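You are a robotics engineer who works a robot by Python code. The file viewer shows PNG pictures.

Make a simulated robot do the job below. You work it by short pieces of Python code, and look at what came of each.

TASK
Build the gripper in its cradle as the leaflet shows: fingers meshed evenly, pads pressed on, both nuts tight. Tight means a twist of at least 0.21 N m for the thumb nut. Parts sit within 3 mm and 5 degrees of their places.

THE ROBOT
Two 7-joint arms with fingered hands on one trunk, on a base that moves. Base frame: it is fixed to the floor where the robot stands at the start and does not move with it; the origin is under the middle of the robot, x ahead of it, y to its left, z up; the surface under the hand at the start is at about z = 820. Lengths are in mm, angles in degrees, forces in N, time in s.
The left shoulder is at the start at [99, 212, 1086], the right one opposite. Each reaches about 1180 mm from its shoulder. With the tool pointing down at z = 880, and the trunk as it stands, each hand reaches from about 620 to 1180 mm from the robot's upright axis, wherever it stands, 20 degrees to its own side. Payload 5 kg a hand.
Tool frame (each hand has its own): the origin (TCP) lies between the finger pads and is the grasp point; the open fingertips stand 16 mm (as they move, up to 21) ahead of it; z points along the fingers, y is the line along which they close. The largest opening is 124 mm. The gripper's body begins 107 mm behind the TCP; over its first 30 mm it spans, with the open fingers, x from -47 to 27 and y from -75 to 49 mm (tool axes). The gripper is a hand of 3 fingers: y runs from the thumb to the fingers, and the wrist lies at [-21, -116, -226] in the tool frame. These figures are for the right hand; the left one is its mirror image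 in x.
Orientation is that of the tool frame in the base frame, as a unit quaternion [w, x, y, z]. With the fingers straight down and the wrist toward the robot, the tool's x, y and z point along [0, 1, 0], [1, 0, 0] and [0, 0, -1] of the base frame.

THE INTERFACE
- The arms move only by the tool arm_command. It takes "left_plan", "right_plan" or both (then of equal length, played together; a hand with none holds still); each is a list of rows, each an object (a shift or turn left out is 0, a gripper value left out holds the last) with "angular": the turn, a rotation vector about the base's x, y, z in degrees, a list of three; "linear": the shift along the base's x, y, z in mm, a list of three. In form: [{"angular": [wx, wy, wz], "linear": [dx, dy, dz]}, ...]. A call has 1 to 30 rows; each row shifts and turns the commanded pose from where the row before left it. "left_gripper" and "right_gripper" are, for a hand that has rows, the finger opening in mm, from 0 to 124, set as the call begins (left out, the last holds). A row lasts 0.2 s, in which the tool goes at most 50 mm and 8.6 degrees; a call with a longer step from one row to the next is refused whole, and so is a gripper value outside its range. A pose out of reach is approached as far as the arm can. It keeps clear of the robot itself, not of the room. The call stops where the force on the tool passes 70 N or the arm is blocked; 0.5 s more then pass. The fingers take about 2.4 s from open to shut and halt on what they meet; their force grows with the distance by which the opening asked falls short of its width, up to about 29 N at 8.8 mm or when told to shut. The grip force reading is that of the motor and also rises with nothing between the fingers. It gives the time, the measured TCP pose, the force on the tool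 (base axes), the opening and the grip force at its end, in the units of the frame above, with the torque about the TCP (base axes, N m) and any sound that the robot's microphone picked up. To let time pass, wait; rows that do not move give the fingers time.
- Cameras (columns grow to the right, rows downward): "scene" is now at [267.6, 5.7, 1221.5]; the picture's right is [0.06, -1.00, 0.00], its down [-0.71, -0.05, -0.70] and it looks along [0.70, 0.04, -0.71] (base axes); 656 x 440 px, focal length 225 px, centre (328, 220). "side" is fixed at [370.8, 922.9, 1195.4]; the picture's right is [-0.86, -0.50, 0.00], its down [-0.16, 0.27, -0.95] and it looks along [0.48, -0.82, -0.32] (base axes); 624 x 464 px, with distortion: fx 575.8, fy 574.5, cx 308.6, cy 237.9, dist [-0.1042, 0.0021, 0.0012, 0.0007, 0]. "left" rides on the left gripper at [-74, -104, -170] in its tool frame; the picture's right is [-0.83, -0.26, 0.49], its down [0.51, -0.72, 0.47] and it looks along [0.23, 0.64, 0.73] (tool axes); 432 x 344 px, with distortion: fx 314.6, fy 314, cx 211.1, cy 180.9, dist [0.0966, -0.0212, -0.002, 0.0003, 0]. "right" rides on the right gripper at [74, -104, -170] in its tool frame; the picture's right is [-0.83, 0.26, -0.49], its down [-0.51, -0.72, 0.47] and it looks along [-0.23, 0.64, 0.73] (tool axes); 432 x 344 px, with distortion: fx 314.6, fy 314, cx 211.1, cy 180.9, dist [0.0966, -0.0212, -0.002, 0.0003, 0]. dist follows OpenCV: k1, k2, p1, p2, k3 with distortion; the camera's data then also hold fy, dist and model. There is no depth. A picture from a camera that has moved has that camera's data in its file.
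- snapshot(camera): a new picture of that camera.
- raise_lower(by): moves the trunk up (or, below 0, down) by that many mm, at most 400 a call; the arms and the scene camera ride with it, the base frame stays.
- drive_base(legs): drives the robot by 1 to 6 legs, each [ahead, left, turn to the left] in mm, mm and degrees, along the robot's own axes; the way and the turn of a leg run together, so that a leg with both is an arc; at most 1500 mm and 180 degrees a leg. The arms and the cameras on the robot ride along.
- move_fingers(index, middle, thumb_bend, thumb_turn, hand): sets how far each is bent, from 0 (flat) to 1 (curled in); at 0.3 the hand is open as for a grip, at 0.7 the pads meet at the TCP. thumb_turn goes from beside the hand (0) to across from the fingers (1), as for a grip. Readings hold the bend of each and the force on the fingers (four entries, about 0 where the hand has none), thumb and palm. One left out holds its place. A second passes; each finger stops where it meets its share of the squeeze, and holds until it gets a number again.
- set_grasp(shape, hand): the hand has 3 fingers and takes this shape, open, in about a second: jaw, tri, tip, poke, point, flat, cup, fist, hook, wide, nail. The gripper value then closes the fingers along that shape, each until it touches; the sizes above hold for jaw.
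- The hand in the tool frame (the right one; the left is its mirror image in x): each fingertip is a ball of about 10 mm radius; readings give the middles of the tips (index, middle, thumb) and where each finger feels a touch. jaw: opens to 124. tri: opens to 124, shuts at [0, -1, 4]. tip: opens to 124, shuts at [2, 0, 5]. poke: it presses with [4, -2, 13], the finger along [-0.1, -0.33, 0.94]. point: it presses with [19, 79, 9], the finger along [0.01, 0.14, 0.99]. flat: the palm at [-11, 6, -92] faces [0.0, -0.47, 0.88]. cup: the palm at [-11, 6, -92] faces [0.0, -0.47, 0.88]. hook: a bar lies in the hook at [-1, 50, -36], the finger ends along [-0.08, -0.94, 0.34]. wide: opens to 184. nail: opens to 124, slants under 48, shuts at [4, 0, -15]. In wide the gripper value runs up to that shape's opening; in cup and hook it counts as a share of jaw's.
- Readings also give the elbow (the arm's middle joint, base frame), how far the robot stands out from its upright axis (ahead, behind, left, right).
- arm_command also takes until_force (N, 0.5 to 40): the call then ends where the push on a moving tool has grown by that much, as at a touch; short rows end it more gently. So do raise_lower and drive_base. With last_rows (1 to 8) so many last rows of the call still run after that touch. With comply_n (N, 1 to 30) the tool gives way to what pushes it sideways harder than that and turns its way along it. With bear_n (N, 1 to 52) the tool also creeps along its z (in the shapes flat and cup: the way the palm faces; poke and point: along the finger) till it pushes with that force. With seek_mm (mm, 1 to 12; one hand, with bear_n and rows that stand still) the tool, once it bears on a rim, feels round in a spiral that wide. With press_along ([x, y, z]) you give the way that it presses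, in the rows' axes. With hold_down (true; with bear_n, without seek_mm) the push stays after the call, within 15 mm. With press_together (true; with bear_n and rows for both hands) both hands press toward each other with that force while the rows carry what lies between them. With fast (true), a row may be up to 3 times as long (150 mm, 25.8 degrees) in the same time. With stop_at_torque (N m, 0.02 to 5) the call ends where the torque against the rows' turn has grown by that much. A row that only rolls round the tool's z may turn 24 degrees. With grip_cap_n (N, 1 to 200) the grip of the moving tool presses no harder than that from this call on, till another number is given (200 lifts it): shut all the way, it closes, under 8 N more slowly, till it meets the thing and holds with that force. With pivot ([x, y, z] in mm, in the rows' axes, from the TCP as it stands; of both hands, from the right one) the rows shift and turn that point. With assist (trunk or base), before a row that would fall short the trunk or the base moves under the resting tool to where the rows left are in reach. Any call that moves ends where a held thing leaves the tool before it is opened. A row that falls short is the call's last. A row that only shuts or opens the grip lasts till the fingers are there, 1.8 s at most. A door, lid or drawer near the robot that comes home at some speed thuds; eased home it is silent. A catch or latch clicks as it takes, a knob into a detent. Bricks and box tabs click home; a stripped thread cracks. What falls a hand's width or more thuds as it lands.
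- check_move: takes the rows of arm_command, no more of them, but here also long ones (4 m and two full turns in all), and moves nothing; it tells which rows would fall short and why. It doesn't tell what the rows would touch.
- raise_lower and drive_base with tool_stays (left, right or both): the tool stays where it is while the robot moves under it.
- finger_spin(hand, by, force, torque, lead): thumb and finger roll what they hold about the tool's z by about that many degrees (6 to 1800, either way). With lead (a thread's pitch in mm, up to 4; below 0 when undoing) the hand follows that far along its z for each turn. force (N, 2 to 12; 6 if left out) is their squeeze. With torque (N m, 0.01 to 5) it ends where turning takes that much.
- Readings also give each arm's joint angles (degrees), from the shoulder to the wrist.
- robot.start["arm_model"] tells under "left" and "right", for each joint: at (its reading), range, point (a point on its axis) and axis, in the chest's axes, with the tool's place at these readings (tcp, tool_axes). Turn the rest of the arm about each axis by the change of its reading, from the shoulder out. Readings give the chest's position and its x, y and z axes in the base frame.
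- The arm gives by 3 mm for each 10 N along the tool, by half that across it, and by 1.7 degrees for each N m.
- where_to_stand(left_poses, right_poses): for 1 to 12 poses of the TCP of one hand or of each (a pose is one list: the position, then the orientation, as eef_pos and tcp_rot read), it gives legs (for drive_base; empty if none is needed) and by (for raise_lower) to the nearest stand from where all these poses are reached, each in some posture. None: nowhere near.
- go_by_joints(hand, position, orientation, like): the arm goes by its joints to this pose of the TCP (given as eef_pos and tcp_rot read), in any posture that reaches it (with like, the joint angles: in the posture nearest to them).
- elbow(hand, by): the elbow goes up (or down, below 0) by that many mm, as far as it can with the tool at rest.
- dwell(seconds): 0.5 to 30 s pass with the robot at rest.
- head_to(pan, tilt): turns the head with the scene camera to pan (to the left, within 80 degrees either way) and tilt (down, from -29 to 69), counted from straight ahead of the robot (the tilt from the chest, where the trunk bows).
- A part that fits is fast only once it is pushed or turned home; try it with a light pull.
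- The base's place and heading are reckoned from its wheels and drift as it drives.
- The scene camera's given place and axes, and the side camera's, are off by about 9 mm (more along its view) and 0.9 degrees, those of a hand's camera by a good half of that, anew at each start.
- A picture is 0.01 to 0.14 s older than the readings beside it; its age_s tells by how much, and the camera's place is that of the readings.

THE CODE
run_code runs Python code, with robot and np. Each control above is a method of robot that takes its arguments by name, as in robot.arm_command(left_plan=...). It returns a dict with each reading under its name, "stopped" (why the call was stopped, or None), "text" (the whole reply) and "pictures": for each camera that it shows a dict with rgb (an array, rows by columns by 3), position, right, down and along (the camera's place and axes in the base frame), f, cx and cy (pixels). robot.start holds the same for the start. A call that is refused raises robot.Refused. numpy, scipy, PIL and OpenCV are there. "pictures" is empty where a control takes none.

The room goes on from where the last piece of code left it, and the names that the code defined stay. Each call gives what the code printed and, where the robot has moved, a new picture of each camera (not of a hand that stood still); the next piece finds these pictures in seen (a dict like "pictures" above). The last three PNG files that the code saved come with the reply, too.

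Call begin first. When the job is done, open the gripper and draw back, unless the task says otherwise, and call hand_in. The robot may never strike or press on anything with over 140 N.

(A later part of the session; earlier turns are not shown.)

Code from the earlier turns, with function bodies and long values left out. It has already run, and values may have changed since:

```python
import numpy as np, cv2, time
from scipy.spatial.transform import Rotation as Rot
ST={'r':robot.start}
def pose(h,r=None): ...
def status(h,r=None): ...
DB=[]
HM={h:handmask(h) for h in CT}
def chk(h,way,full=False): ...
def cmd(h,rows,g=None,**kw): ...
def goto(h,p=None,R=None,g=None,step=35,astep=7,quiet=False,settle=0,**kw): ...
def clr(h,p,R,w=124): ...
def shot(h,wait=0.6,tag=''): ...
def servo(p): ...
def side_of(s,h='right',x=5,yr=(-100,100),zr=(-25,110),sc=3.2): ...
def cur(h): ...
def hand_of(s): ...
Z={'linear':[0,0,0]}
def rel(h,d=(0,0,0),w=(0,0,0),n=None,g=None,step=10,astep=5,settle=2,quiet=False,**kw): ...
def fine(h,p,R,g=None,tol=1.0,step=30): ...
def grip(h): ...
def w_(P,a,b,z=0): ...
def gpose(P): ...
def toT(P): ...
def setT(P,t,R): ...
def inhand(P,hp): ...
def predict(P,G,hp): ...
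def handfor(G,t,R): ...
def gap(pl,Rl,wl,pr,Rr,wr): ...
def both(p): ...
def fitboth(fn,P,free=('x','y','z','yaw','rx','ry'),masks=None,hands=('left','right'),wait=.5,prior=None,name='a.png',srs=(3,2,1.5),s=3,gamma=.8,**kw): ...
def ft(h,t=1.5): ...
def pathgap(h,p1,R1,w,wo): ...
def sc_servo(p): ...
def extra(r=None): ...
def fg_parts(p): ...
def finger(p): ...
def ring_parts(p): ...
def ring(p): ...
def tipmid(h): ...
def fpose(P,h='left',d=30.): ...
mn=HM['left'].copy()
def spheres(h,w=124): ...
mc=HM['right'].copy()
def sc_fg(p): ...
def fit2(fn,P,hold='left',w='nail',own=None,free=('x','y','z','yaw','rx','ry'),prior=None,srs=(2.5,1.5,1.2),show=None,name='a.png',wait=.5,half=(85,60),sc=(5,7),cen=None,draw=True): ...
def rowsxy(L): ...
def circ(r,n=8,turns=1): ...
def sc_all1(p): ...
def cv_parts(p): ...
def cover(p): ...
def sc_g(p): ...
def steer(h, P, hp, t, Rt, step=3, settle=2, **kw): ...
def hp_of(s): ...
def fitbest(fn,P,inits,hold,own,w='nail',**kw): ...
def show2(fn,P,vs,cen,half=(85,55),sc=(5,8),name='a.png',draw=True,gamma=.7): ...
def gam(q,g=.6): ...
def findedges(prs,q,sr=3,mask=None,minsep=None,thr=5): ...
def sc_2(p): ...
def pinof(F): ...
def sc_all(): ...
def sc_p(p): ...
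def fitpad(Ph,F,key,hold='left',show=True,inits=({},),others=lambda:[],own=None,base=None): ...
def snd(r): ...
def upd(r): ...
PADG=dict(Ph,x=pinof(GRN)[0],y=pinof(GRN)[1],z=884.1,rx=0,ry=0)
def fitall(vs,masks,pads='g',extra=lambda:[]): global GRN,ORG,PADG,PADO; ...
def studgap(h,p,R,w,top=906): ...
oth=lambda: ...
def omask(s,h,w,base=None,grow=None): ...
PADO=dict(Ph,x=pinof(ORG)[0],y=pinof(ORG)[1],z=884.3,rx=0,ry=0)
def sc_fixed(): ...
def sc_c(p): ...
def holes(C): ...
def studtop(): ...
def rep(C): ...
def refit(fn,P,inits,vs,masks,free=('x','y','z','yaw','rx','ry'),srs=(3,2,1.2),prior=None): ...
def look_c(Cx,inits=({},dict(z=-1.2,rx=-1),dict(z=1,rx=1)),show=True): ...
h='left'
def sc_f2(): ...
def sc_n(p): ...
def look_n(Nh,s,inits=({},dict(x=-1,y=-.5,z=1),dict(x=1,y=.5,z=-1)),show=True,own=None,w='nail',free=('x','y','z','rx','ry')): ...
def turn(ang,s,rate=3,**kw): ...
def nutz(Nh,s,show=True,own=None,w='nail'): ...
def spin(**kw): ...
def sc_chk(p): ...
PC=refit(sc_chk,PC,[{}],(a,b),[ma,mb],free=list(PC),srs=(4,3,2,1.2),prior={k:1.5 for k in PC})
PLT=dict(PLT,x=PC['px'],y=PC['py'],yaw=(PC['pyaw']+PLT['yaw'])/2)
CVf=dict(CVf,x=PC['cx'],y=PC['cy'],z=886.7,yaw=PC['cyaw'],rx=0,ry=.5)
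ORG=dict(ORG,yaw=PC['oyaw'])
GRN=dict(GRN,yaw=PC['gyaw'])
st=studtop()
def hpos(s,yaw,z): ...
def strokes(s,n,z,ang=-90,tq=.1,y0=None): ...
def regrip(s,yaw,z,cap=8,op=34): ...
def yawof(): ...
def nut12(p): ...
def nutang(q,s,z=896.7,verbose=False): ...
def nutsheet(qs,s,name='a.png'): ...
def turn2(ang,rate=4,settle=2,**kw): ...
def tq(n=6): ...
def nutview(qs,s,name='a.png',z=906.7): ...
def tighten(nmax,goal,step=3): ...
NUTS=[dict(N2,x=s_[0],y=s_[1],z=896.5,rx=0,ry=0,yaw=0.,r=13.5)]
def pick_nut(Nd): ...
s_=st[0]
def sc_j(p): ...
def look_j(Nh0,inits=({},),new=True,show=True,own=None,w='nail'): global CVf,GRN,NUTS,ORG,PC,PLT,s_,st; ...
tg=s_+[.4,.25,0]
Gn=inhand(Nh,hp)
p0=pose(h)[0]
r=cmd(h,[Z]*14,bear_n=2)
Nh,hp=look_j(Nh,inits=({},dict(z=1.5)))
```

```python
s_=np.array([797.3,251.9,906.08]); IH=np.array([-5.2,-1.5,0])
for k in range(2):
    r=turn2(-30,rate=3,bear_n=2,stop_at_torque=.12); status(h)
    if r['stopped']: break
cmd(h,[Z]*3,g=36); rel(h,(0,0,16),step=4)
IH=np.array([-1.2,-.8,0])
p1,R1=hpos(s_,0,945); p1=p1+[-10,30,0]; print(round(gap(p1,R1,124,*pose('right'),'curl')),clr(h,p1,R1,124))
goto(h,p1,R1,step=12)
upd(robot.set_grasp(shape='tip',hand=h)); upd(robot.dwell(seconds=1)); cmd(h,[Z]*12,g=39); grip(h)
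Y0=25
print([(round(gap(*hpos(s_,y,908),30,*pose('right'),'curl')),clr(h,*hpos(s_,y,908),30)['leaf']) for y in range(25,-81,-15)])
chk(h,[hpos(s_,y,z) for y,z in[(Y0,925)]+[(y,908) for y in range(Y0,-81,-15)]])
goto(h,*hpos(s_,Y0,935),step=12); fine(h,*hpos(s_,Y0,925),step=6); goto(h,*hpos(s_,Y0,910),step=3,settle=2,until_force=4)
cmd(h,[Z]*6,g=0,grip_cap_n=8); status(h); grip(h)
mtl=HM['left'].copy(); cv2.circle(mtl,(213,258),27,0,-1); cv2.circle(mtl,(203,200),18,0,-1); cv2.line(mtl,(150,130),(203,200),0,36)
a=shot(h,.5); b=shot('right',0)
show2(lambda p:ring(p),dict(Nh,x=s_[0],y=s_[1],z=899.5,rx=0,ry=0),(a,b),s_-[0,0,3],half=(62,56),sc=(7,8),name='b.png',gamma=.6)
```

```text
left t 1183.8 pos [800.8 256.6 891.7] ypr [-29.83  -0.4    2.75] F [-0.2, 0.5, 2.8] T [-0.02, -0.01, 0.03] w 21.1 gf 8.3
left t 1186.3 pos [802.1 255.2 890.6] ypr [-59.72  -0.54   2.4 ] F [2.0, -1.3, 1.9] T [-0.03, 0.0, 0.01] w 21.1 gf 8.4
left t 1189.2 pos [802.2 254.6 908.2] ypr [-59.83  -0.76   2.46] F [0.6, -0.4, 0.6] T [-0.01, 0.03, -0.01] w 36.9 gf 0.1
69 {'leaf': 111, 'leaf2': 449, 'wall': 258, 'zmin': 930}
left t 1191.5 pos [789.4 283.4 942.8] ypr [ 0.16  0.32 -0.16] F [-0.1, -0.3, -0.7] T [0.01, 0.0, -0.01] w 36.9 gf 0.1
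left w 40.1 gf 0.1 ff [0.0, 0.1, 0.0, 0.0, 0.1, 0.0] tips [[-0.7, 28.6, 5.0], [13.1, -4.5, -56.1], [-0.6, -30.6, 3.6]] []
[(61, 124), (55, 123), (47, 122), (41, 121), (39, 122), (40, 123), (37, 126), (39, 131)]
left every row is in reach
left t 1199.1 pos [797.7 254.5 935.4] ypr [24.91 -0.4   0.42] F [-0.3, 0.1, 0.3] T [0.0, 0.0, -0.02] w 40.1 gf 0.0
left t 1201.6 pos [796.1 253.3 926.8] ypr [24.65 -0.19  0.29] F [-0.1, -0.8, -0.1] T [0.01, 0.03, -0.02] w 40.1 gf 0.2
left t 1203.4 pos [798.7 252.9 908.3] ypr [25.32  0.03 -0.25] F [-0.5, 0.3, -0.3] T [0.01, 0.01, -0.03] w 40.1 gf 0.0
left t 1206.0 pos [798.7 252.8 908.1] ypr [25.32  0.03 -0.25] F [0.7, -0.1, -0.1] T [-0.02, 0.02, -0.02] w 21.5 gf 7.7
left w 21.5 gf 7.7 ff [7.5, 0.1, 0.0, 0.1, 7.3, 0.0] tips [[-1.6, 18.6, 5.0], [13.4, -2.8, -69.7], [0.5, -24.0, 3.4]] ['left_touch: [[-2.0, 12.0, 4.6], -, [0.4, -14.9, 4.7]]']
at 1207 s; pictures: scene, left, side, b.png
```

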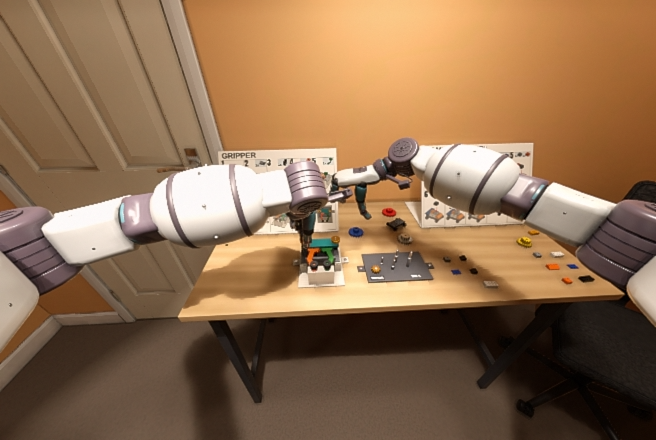

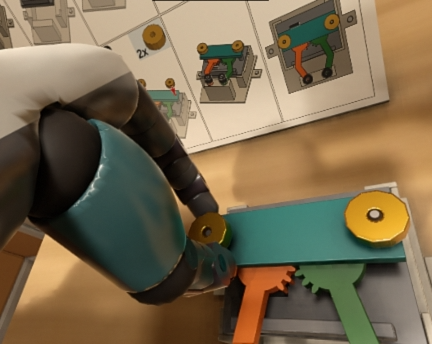

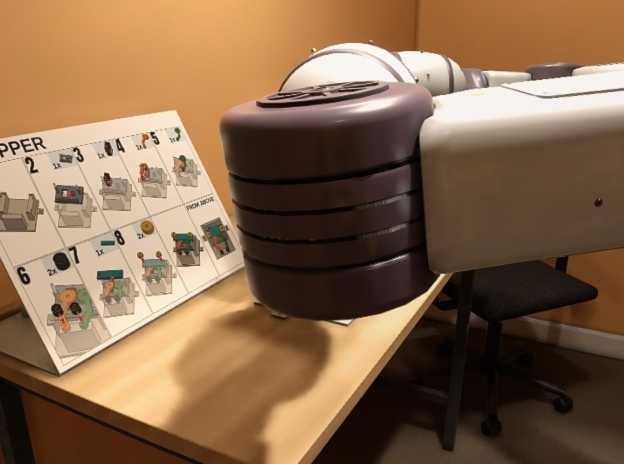

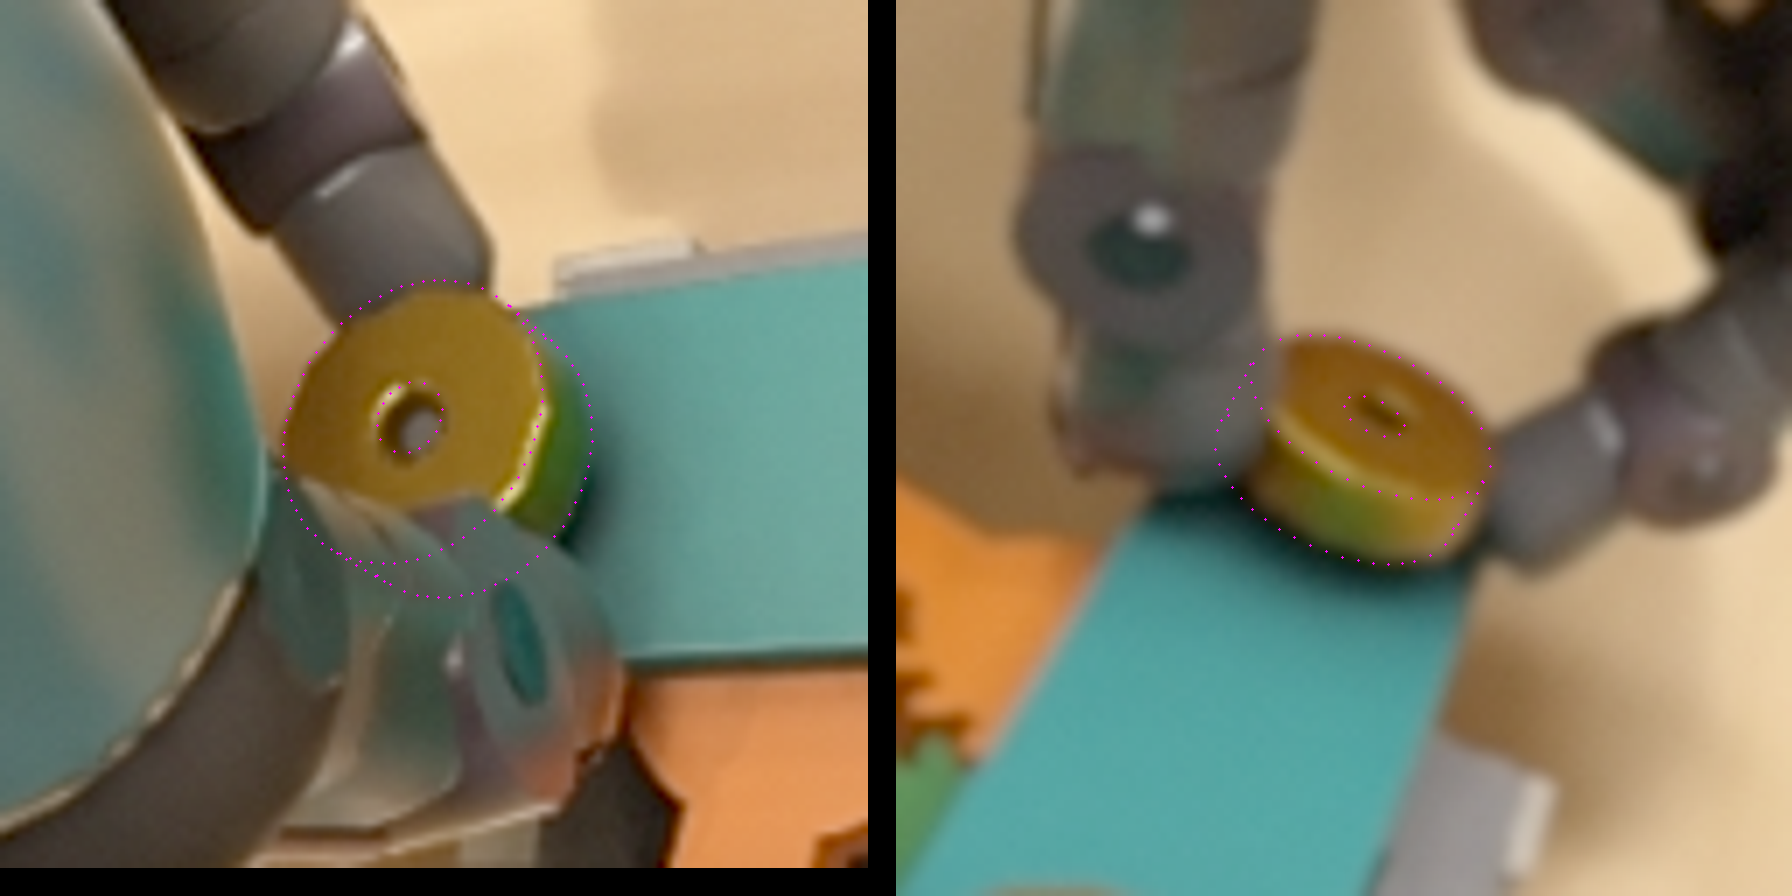

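```python
def regrip(s,yaw,z,cap=14,op=37):
    cmd(h,[Z]*3,g=op)
    p,R=pose(h); y0=yawof()
    n=int(max(1,np.ceil(abs(yaw-y0)/8))); rows=[]; p0,R0=p,R
    for k in range(1,n+1):
        p1,R1=hpos(s,y0+(yaw-y0)*k/n,z+(1.5 if k<n-1 else 0)); rows.append({'linear':[float(a) for a in p1-p0],'angular':[float(a) for a in (R1*R0.inv()).as_rotvec(degrees=True)]}); p0,R0=p1,R1
    r=cmd(h,rows+[Z]*3)
    assert not r['stopped']
    r=cmd(h,[Z]*5,g=0,grip_cap_n=cap); return r
tot=60; imgs=[]
for k in range(6):
    r=regrip(s_,25,909.6); w=r['left_width']
    if not (19<w<24.5): print('odd grip'); status(h); grip(h); break
    r=turn2(-100,rate=4.5,stop_at_torque=.1); status(h); tot+=25-yawof(); imgs.append(shot(h,0))
    if r['stopped']: grip(h); break
print(tot)
cmd(h,[Z]*3,g=37); goto(h,*hpos(s_,0,911),step=3,settle=2); Nh=nutz(dict(Nh,z=897.5),s_,own=mtl,w=30)
```

```text
left t 1217.0 pos [799.3 251.9 910.2] ypr [-75.41  -0.     0.  ] F [-0.3, 0.3, 0.6] T [0.01, -0.02, 0.03] w 21.8 gf 13.5
STOPPED: stopped in row 13 (left hand): the torque grew by the amount asked; the commanded pose is now the measured one
left t 1227.1 pos [797.7 252.3 909.2] ypr [-22.59   0.19   0.29] F [0.2, 1.9, -0.6] T [0.01, -0.1, 0.11] w 23.2 gf 14.4
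left w 23.2 gf 14.4 ff [12.4, 0.0, 0.0, 0.0, 12.3, 0.0] tips [[-2.2, 19.6, 4.9], [11.9, -2.6, -70.4], [-1.2, -21.1, 2.9]] ['left_touch: [[-4.6, 17.4, 9.8], -, [-1.7, -13.1, 2.8]]']
207.99744261428992
left t 1230.0 pos [797.9 253.5 912.2] ypr [ 0.08  0.08 -0.24] F [-0.7, 0.2, 0.1] T [-0.02, 0.04, -0.04] w 37.6 gf 0.0
656 {'x': 797.22, 'y': 252.01, 'z': 899.38}
656 {'x': 797.22, 'y': 252.01, 'z': 899.38}
656 {'x': 797.22, 'y': 252.0, 'z': 899.38}
   gap to cover 6.79 inhand [-1.46 -0.76 12.14]
at 1230 s; pictures: scene, left, side, a.png, b.png
```

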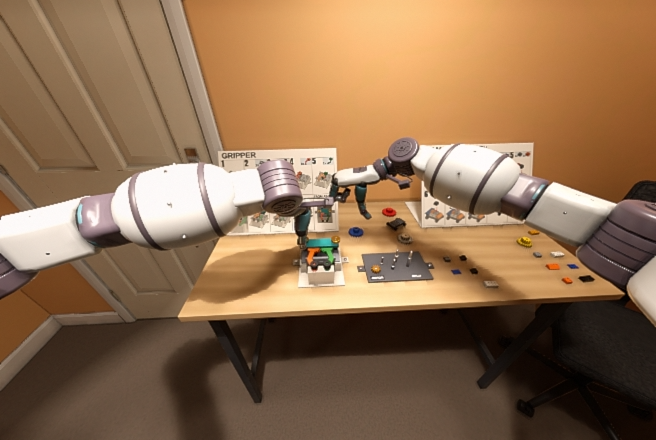

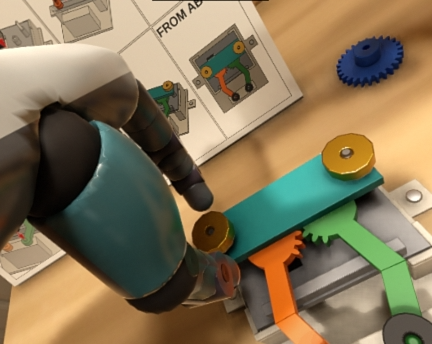

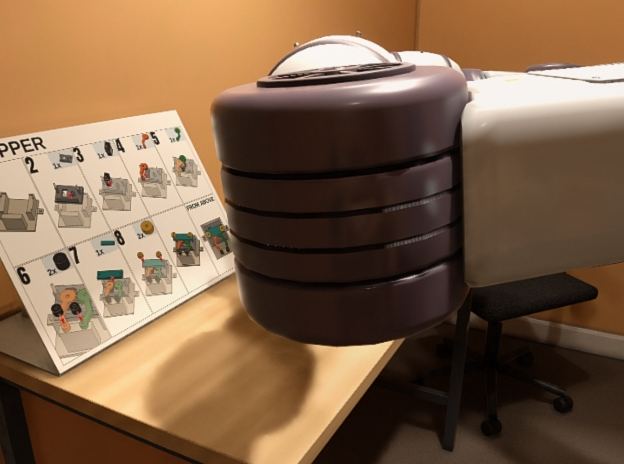

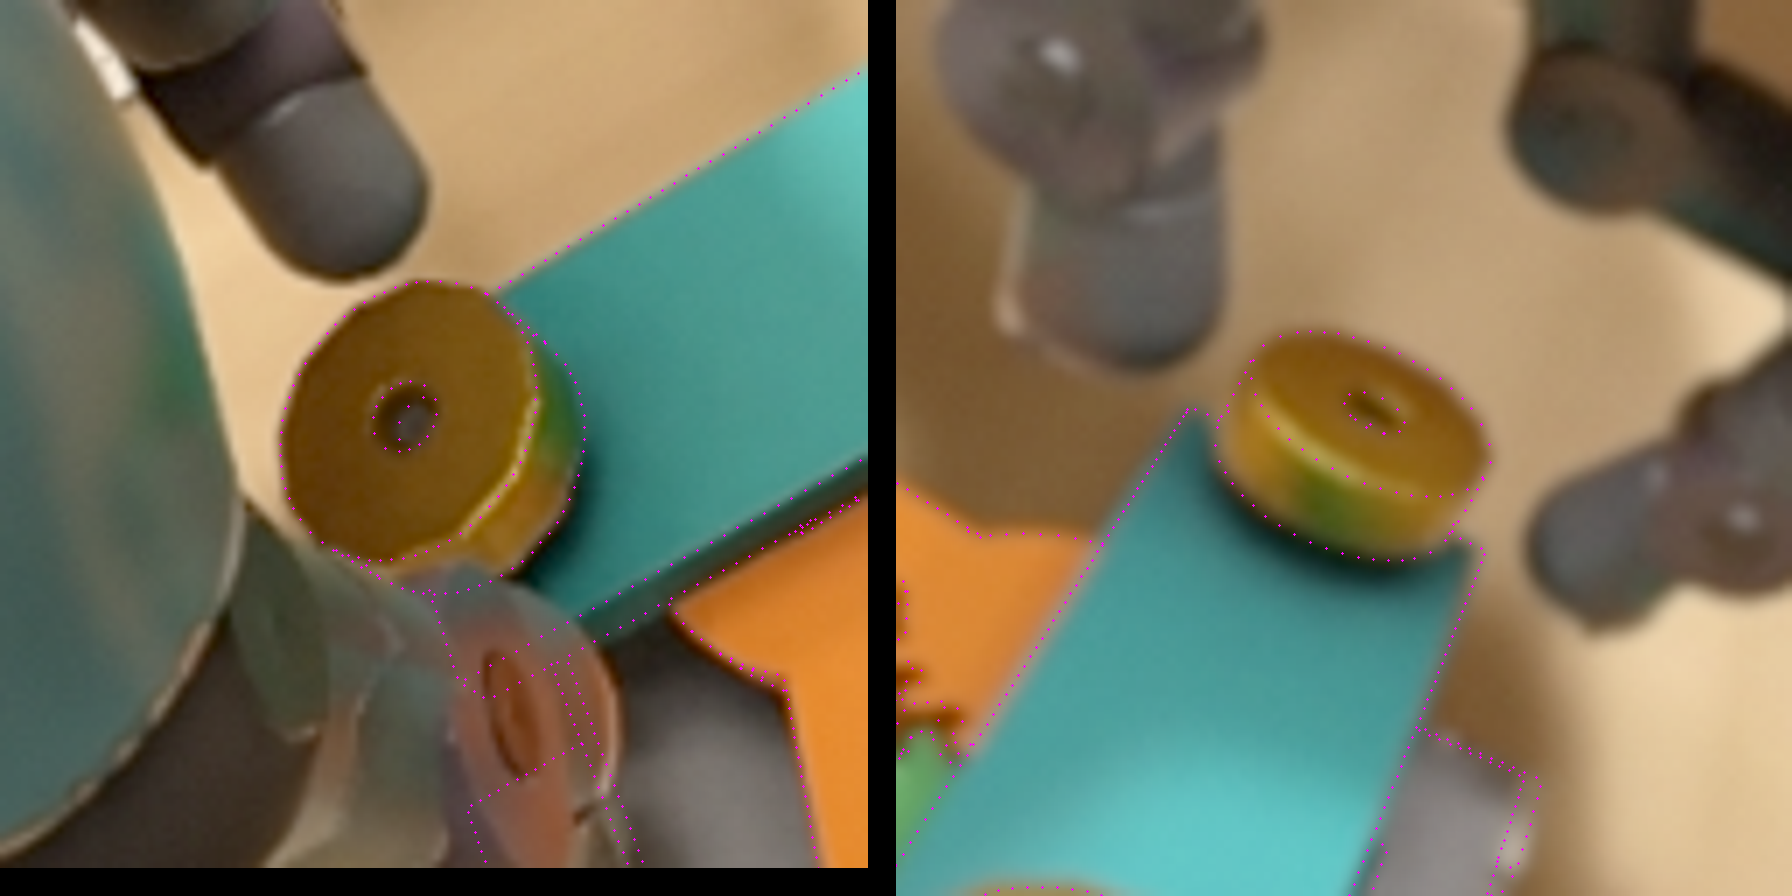

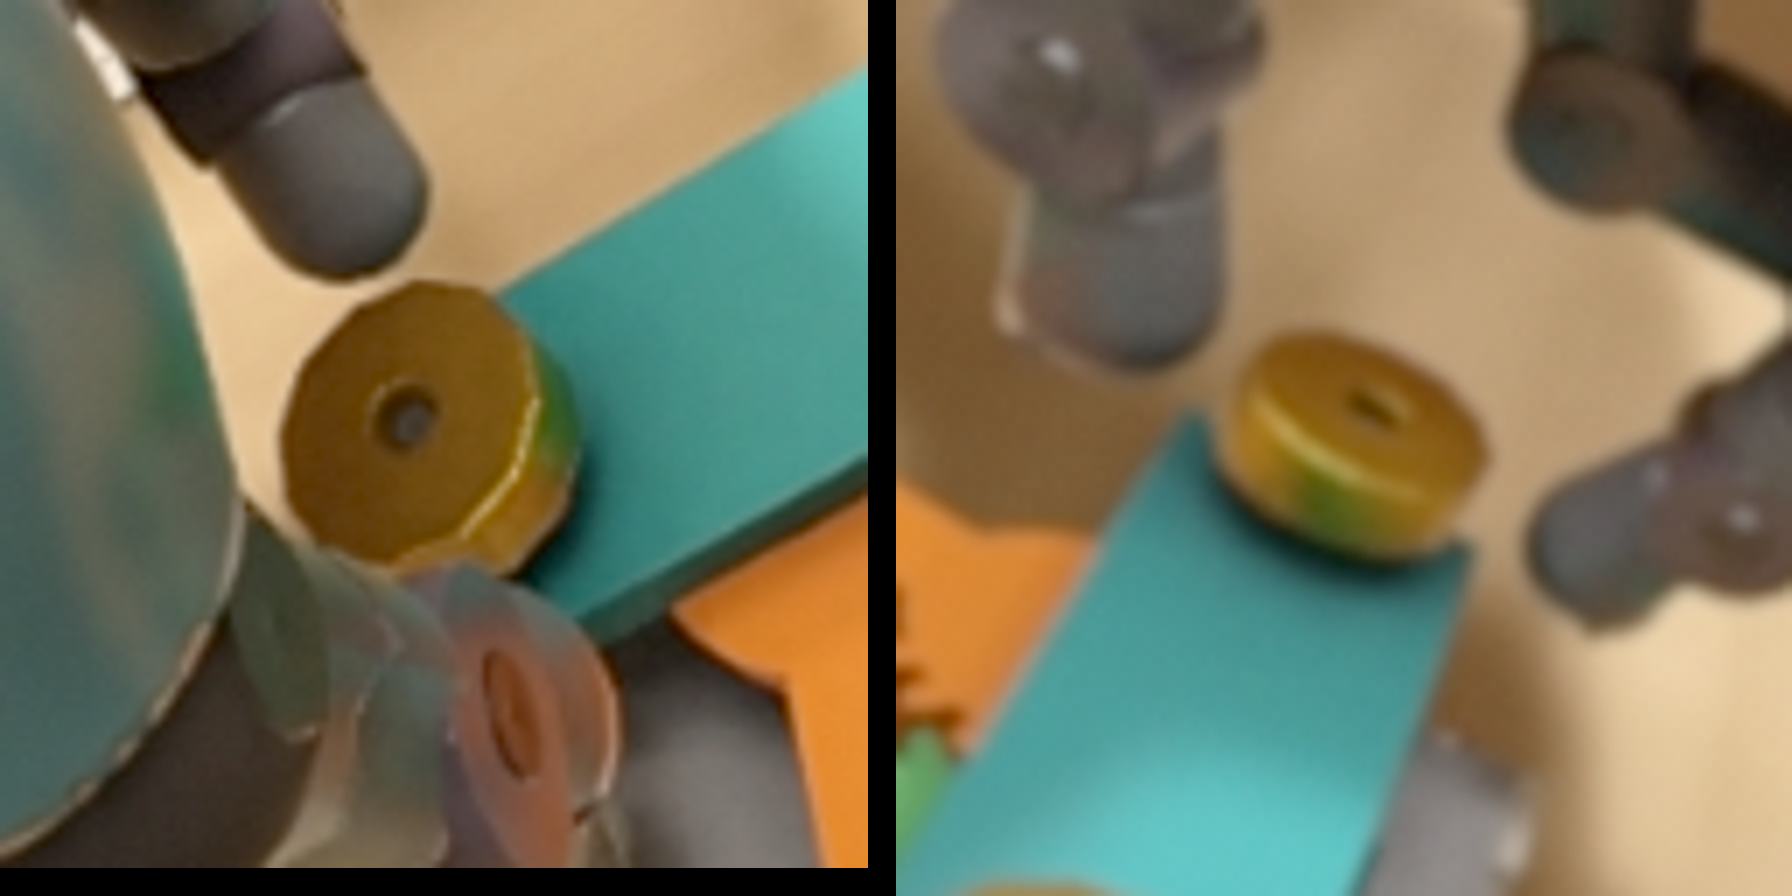

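```python
import inspect
print(h,s_,IH,Nh)
print(status(h))
```

```text
left [797.3  251.9  906.08] [-1.2 -0.8  0. ] {'x': np.float64(797.2224537033483), 'y': np.float64(252.00792637740793), 'z': np.float64(899.3801298882768), 'r': 13.5, 'h': 10.0, 'hr': np.float64(3.423465871931973), 'yaw': 0.0, 'rx': 0, 'ry': 0}
left t 1230.5 pos [797.9 253.3 912.1] ypr [ 0.   -0.   -0.16] F [0.1, -0.2, 0.0] T [0.02, 0.01, -0.01] w 37.6 gf 0.1
None
at 1230 s; pictures: none, as the robot has not moved
```

```python
def touch(): return [l[12:] for l in ST['r']['text'].split('\n') if 'left_touch' in l]
TOT=208
for k in range(2):
    r=regrip(s_,25,911.2); print('grip',r['left_width'],r['left_grasp_force'],r['left_force'],touch())
    if not (18.5<r['left_width']<25.5): print('bad width'); break
    y0=yawof()
    r=turn2(-100,rate=4.5,stop_at_torque=.1); TOT+=y0-yawof(); status(h); print(r['stopped'],TOT,touch())
    if r['stopped']: break
```

```text
grip 21.2 14.6 [-0.8, 0.1, 0.1] ['[[-0.8, 11.1, 5.7], -, [-0.7, -14.7, 3.3]]']
left t 1239.9 pos [798.4 250.7 910.4] ypr [-75.18   0.24   0.08] F [0.3, -0.8, 0.2] T [-0.05, -0.01, 0.02] w 20.6 gf 14.3
None 308.0902935316458 ['[[-2.0, 11.3, 4.3], -, [-0.6, -14.4, 3.3]]']
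grip 21.9 12.4 [-0.2, -1.1, 0.0] ['[[-0.6, 10.9, 4.8], -, [-1.8, -15.6, 2.8]]']
left t 1252.2 pos [798.1 249.8 910.8] ypr [-75.18   0.14   0.21] F [-0.4, -0.7, -0.3] T [-0.04, 0.0, 0.04] w 21.0 gf 14.2
None 408.18015160650066 ['[[-0.8, 10.6, 5.2], -, [-1.1, -14.9, 2.5]]']
at 1252 s; pictures: scene, left, side
```

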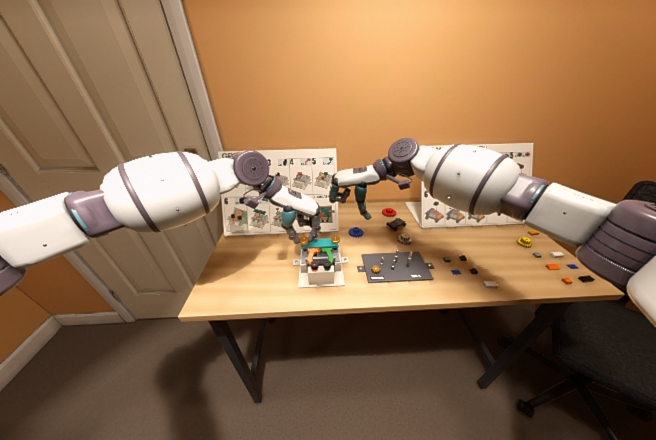

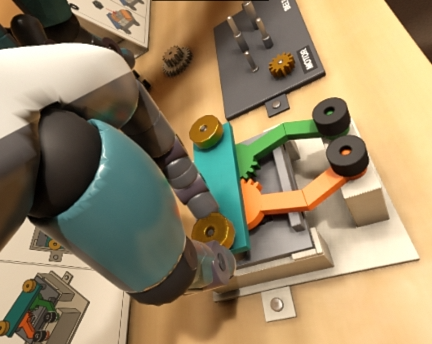

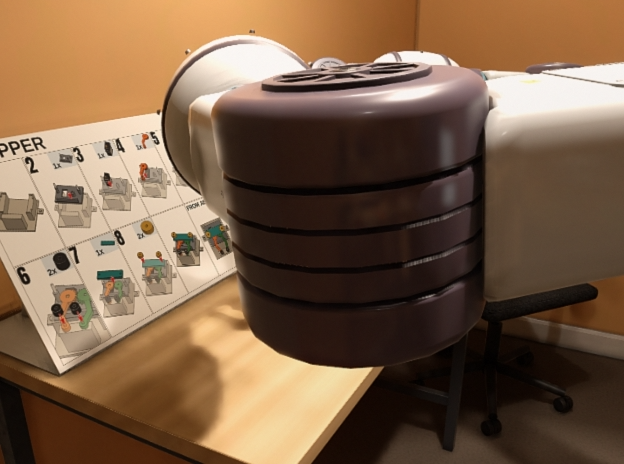

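```python
for k in range(3):
    r=regrip(s_,25,911.0-0.2*k); print('grip',r['left_width'],r['left_grasp_force'],r['left_force'],touch())
    if not (18.5<r['left_width']<25.5): print('bad width'); break
    y0=yawof()
    r=turn2(-100,rate=4.5,stop_at_torque=.1); TOT+=y0-yawof(); status(h); print(r['stopped'],TOT,touch())
    if r['stopped']: break
cmd(h,[Z]*3,g=37); goto(h,*hpos(s_,0,911.5),settle=2)
Nh=nutz(dict(Nh,z=897.6),s_,own=mtl,w=30)
```

```text
grip 22.1 7.4 [-0.1, 0.2, -0.4] ['[[-3.2, 10.7, 4.8], -, [-3.4, -15.8, 3.0]]']
left t 1264.6 pos [800.7 252.7 911.2] ypr [-74.6    0.13   0.1 ] F [0.2, -4.2, -0.4] T [-0.07, -0.03, 0.05] w 20.1 gf 14.0
None 508.19788324367863 ['[[-1.9, 13.3, 4.9], -, [-2.0, -13.9, 3.6]]']
grip 23.0 14.0 [0.2, 0.5, -0.2] ['[[-1.9, 12.6, 4.8], -, [-1.6, -15.8, 3.4]]']
left t 1277.2 pos [797.3 252.9 910.5] ypr [-75.41  -0.23   0.03] F [0.8, -3.7, -0.9] T [-0.08, -0.03, 0.02] w 22.6 gf 14.0
None 608.3568422731438 ['[[-0.6, 13.6, 5.0], -, [-0.9, -14.7, 3.4]]']
grip 22.7 13.9 [-0.9, -2.4, -0.7] ['[[0.5, 13.8, 4.9], -, [1.5, -13.5, 3.1]]']
left t 1289.6 pos [795.2 251.2 910. ] ypr [-75.05   0.13   0.1 ] F [-1.9, 2.1, 0.6] T [0.01, -0.01, 0.01] w 22.6 gf 13.0
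None 708.5734608648928 ['[[-0.3, 12.5, 4.1], -, [0.1, -13.8, 2.4]]']
left t 1294.2 pos [798.9 253.  912.6] ypr [ 0.16 -0.   -0.32] F [-0.2, 1.1, 0.4] T [0.01, 0.01, 0.02] w 38.0 gf 0.0
589 {'x': 797.22, 'y': 251.96, 'z': 898.15}
589 {'x': 797.22, 'y': 251.96, 'z': 898.14}
588 {'x': 797.22, 'y': 251.96, 'z': 898.15}
   gap to cover 5.56 inhand [-1.82 -1.17 12.97]
at 1295 s; pictures: scene, left, side, a.png, b.png
```

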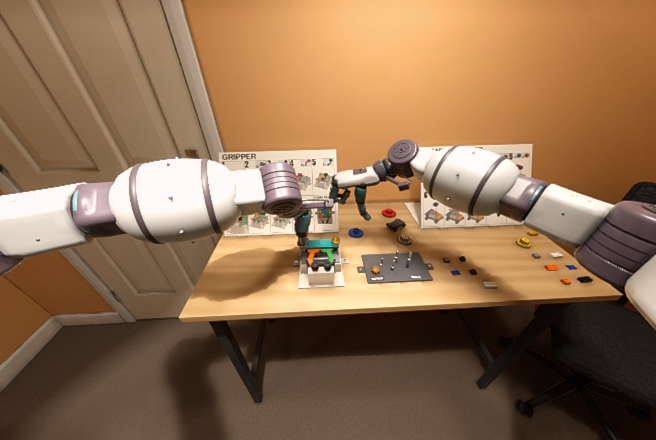

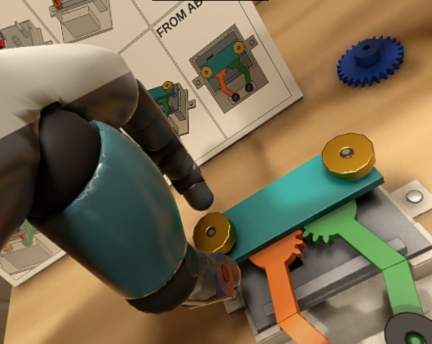

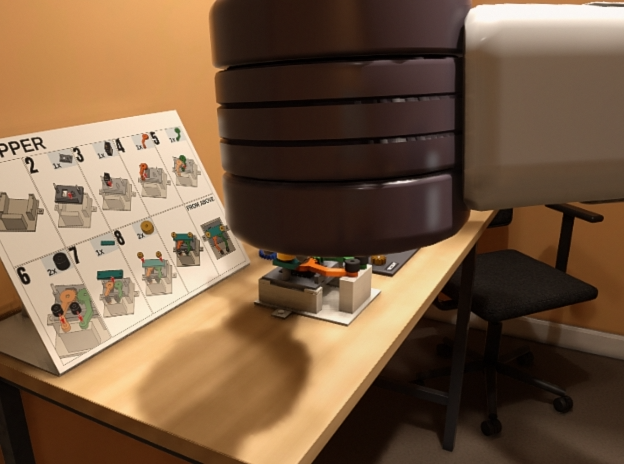

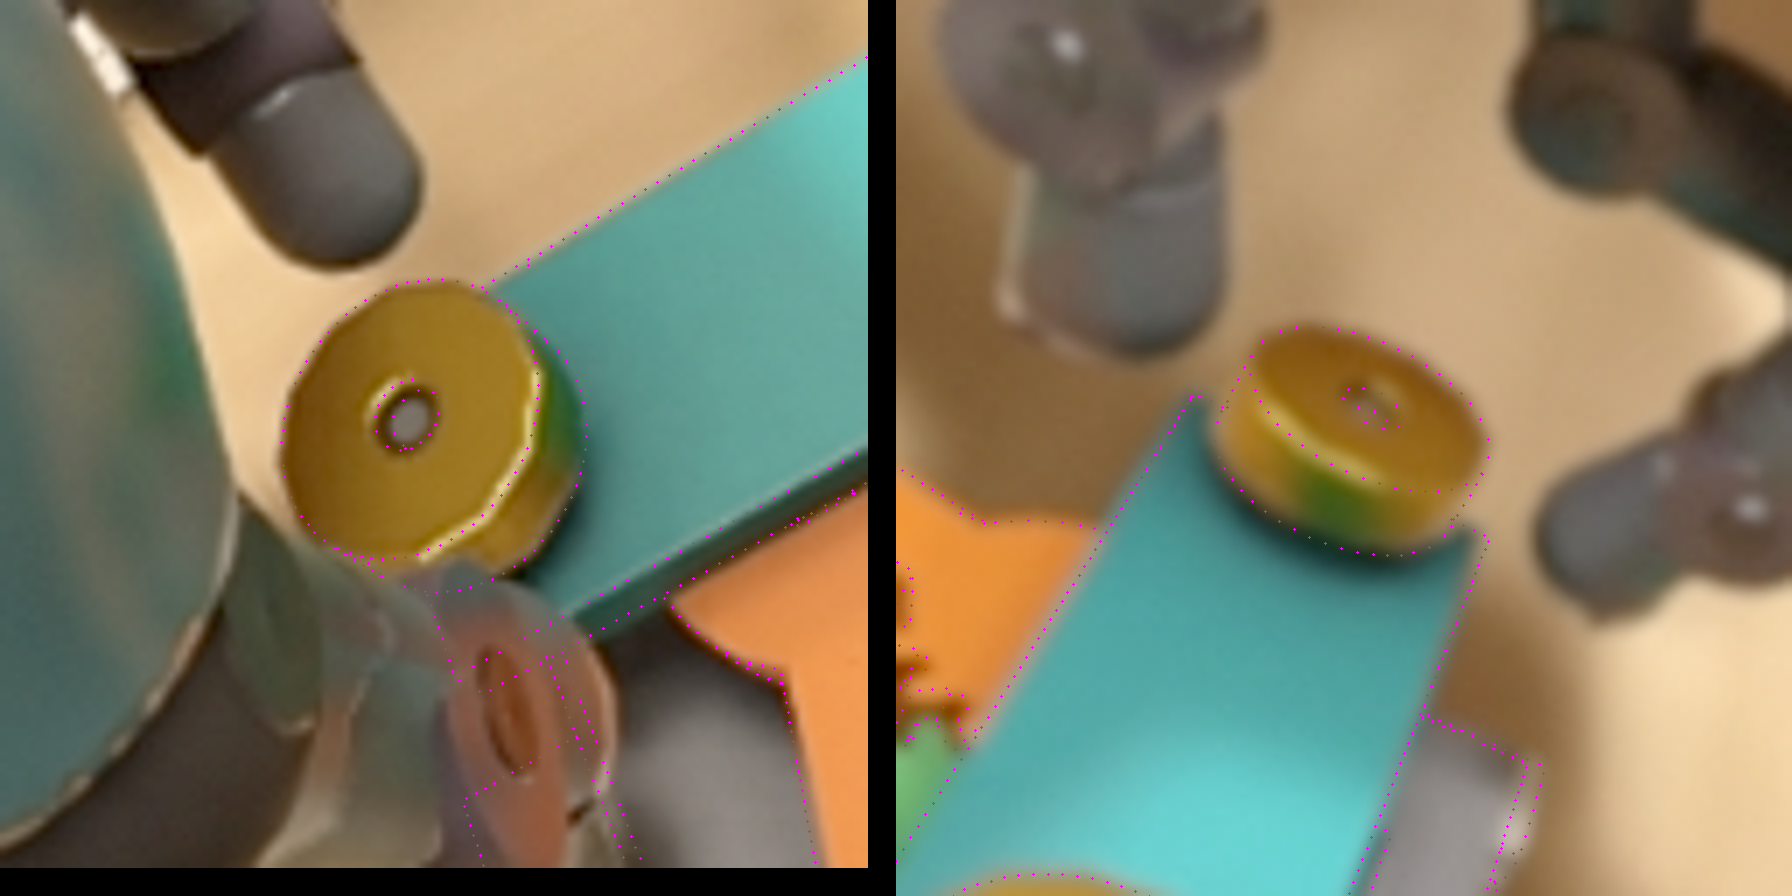

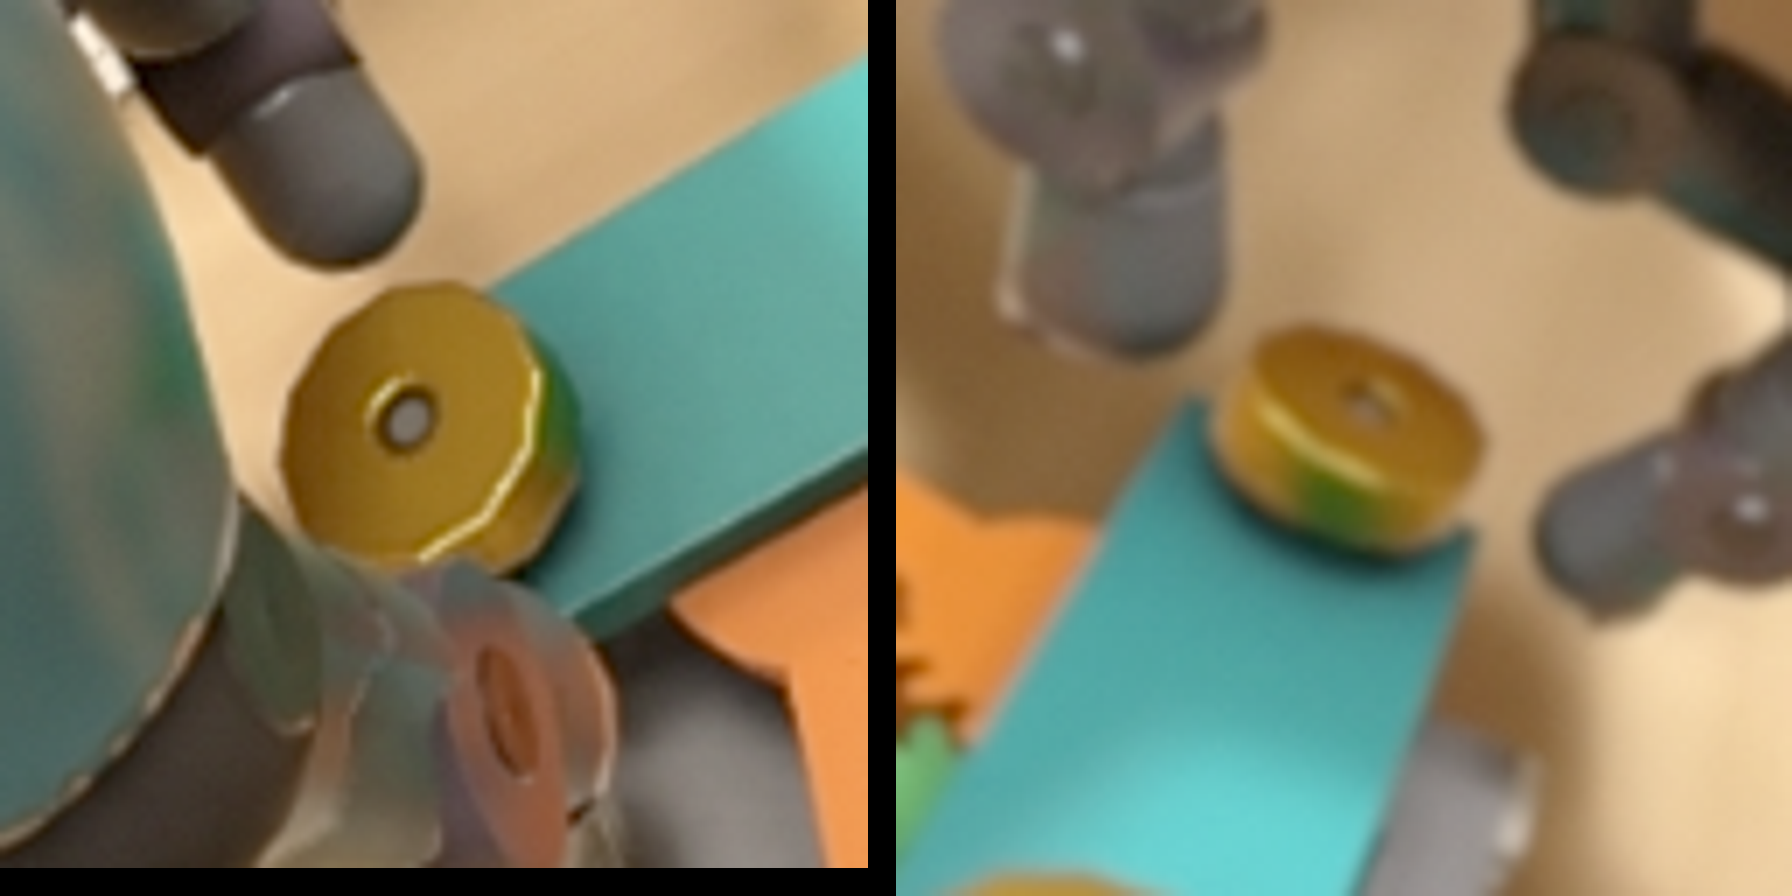

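```python
for k in range(4):
    r=regrip(s_,25,910.6); print('grip',r['left_width'],r['left_grasp_force'],r['left_force'],touch())
    if not (18.5<r['left_width']<25.5): print('bad width'); break
    y0=yawof()
    r=turn2(-100,rate=4.5,stop_at_torque=.1); TOT+=y0-yawof(); status(h); print(r['stopped'],TOT,touch())
    if r['stopped']: break
if not r['stopped']:
    cmd(h,[Z]*3,g=37); goto(h,*hpos(s_,0,911.5),settle=2)
    Nh=nutz(dict(Nh,z=897.0),s_,own=mtl,w=30)
```

```text
grip 23.2 14.3 [-0.5, 0.1, -0.5] ['[[-3.1, 13.0, 5.0], -, [-0.6, -14.4, 3.5]]']
STOPPED: stopped in row 15 (left hand): the torque grew by the amount asked; the commanded pose is now the measured one
left t 1302.4 pos [798.4 253.9 911.2] ypr [-33.03   0.48   0.65] F [1.0, 1.7, 0.1] T [-0.01, -0.11, 0.12] w 23.5 gf 13.9
stopped in row 15 (left hand): the torque grew by the amount asked; the commanded pose is now the measured one 766.5101648268446 ['[[-5.1, 17.2, 12.1], -, [-3.3, -13.9, 2.3]]']
at 1302 s; pictures: scene, left, side
```

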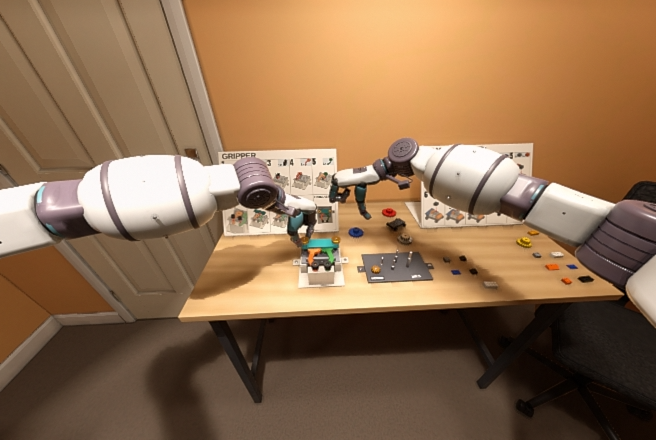

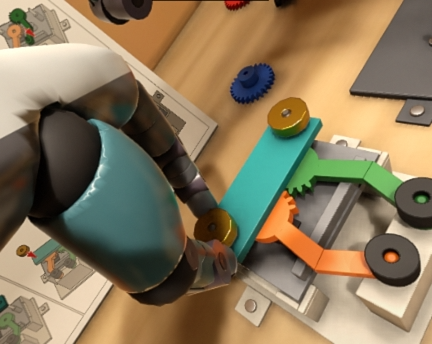

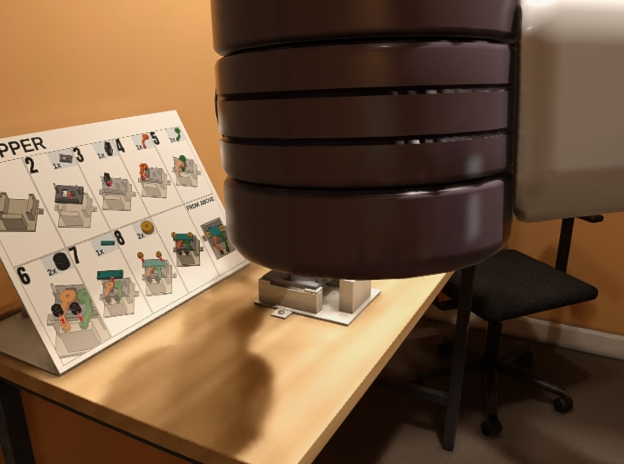

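```python
cmd(h,[Z]*3,g=37); goto(h,*hpos(s_,0,911.5),settle=2)
pr,Rr=pose('right')
for y in (25,35,45,55,65,75):
    p,R=hpos(s_,y,910)
    try:
        g_=gap(p,R,37,pr,Rr,'curl')
    except Exception as e:
        g_=str(e)
    print(y,g_)
```

```text
left t 1306.0 pos [795.6 252.6 912.5] ypr [ 0.16 -0.08 -0.08] F [-0.8, -0.2, -1.3] T [-0.06, 0.02, -0.01] w 39.0 gf 0.0
25 61.35914297879168
35 65.78222449549871
45 53.801515531360124
55 32.83514803518091
65 14.272795595210283
75 -3.546606449354165
at 1306 s; pictures: scene, left, side
```

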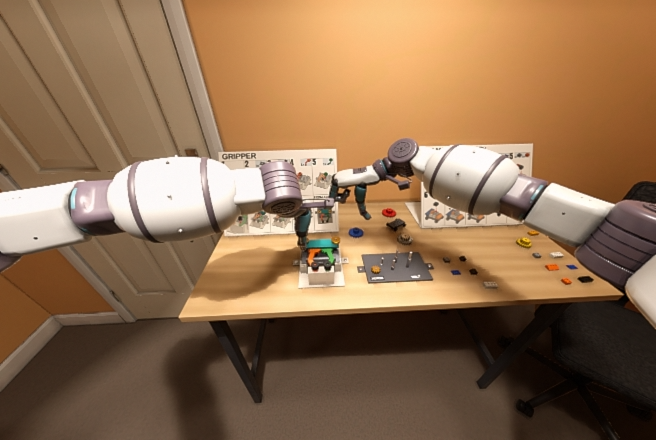

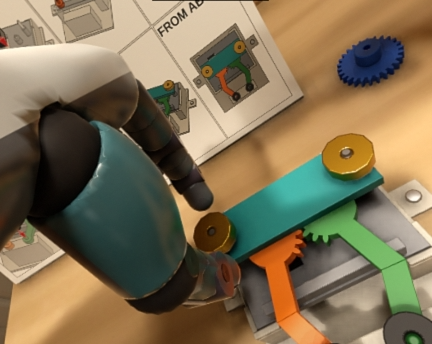

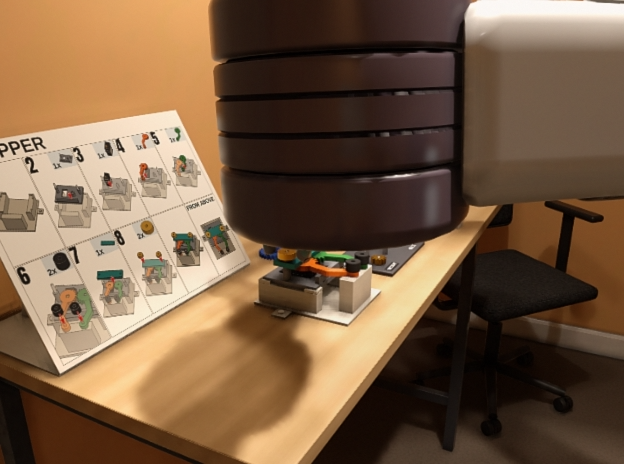

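```python
chk(h,[hpos(s_,45,911),hpos(s_,-15,911)])
def strokes(n,y0=45,ang=60,z=910.5,lim=.1):
    global TOT
    for k in range(n):
        r=regrip(s_,y0,z); print('grip',pose(h)[0].round(1),r['left_width'],r['left_grasp_force'],r['left_force'],touch())
        if not (18.5<r['left_width']<25.5): print('bad width'); return r
        ya=yawof()
        r=turn2(-ang,rate=4,stop_at_torque=lim); TOT+=ya-yawof(); status(h); print(r['stopped'],round(TOT),touch())
        if r['stopped']: return r
    return r
r=strokes(3)
```

```text
left every row is in reach
grip [798.8 254.3 910.7] 21.7 6.3 [1.2, 0.9, 1.5] ['[[-1.1, 9.4, 5.3], -, [-2.3, -18.2, 4.1]]']
left t 1314.9 pos [800.3 252.6 909.7] ypr [-14.79   0.23   0.11] F [2.0, -1.8, 0.0] T [-0.04, -0.01, 0.01] w 21.1 gf 13.3
None 826 ['[[-1.3, 10.0, 4.7], -, [-0.8, -17.0, 2.7]]']
grip [796.7 253.6 909.7] 23.6 14.4 [0.7, -0.3, -0.2] ['[[-0.3, 12.9, 5.2], -, [-2.2, -18.4, 6.6]]']
left t 1324.5 pos [797.9 252.4 909.2] ypr [-15.11   0.09  -0.07] F [-0.6, -0.2, 0.3] T [0.02, -0.01, 0.01] w 22.5 gf 14.2
None 886 ['[[0.0, 12.6, 4.7], -, [-1.9, -14.1, 3.1]]']
grip [796.  254.5 910.8] 23.4 14.0 [-1.0, 0.0, -0.2] ['[[-4.5, 12.4, 4.9], -, [-1.7, -14.3, 3.2]]']
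left t 1334.4 pos [798.  255.3 910.8] ypr [-14.95   0.23   0.11] F [1.6, 3.3, -0.2] T [0.01, -0.01, 0.02] w 22.4 gf 14.1
None 946 ['[[-4.5, 13.1, 5.0], -, [-2.3, -14.4, 2.6]]']
at 1334 s; pictures: scene, left, side
```

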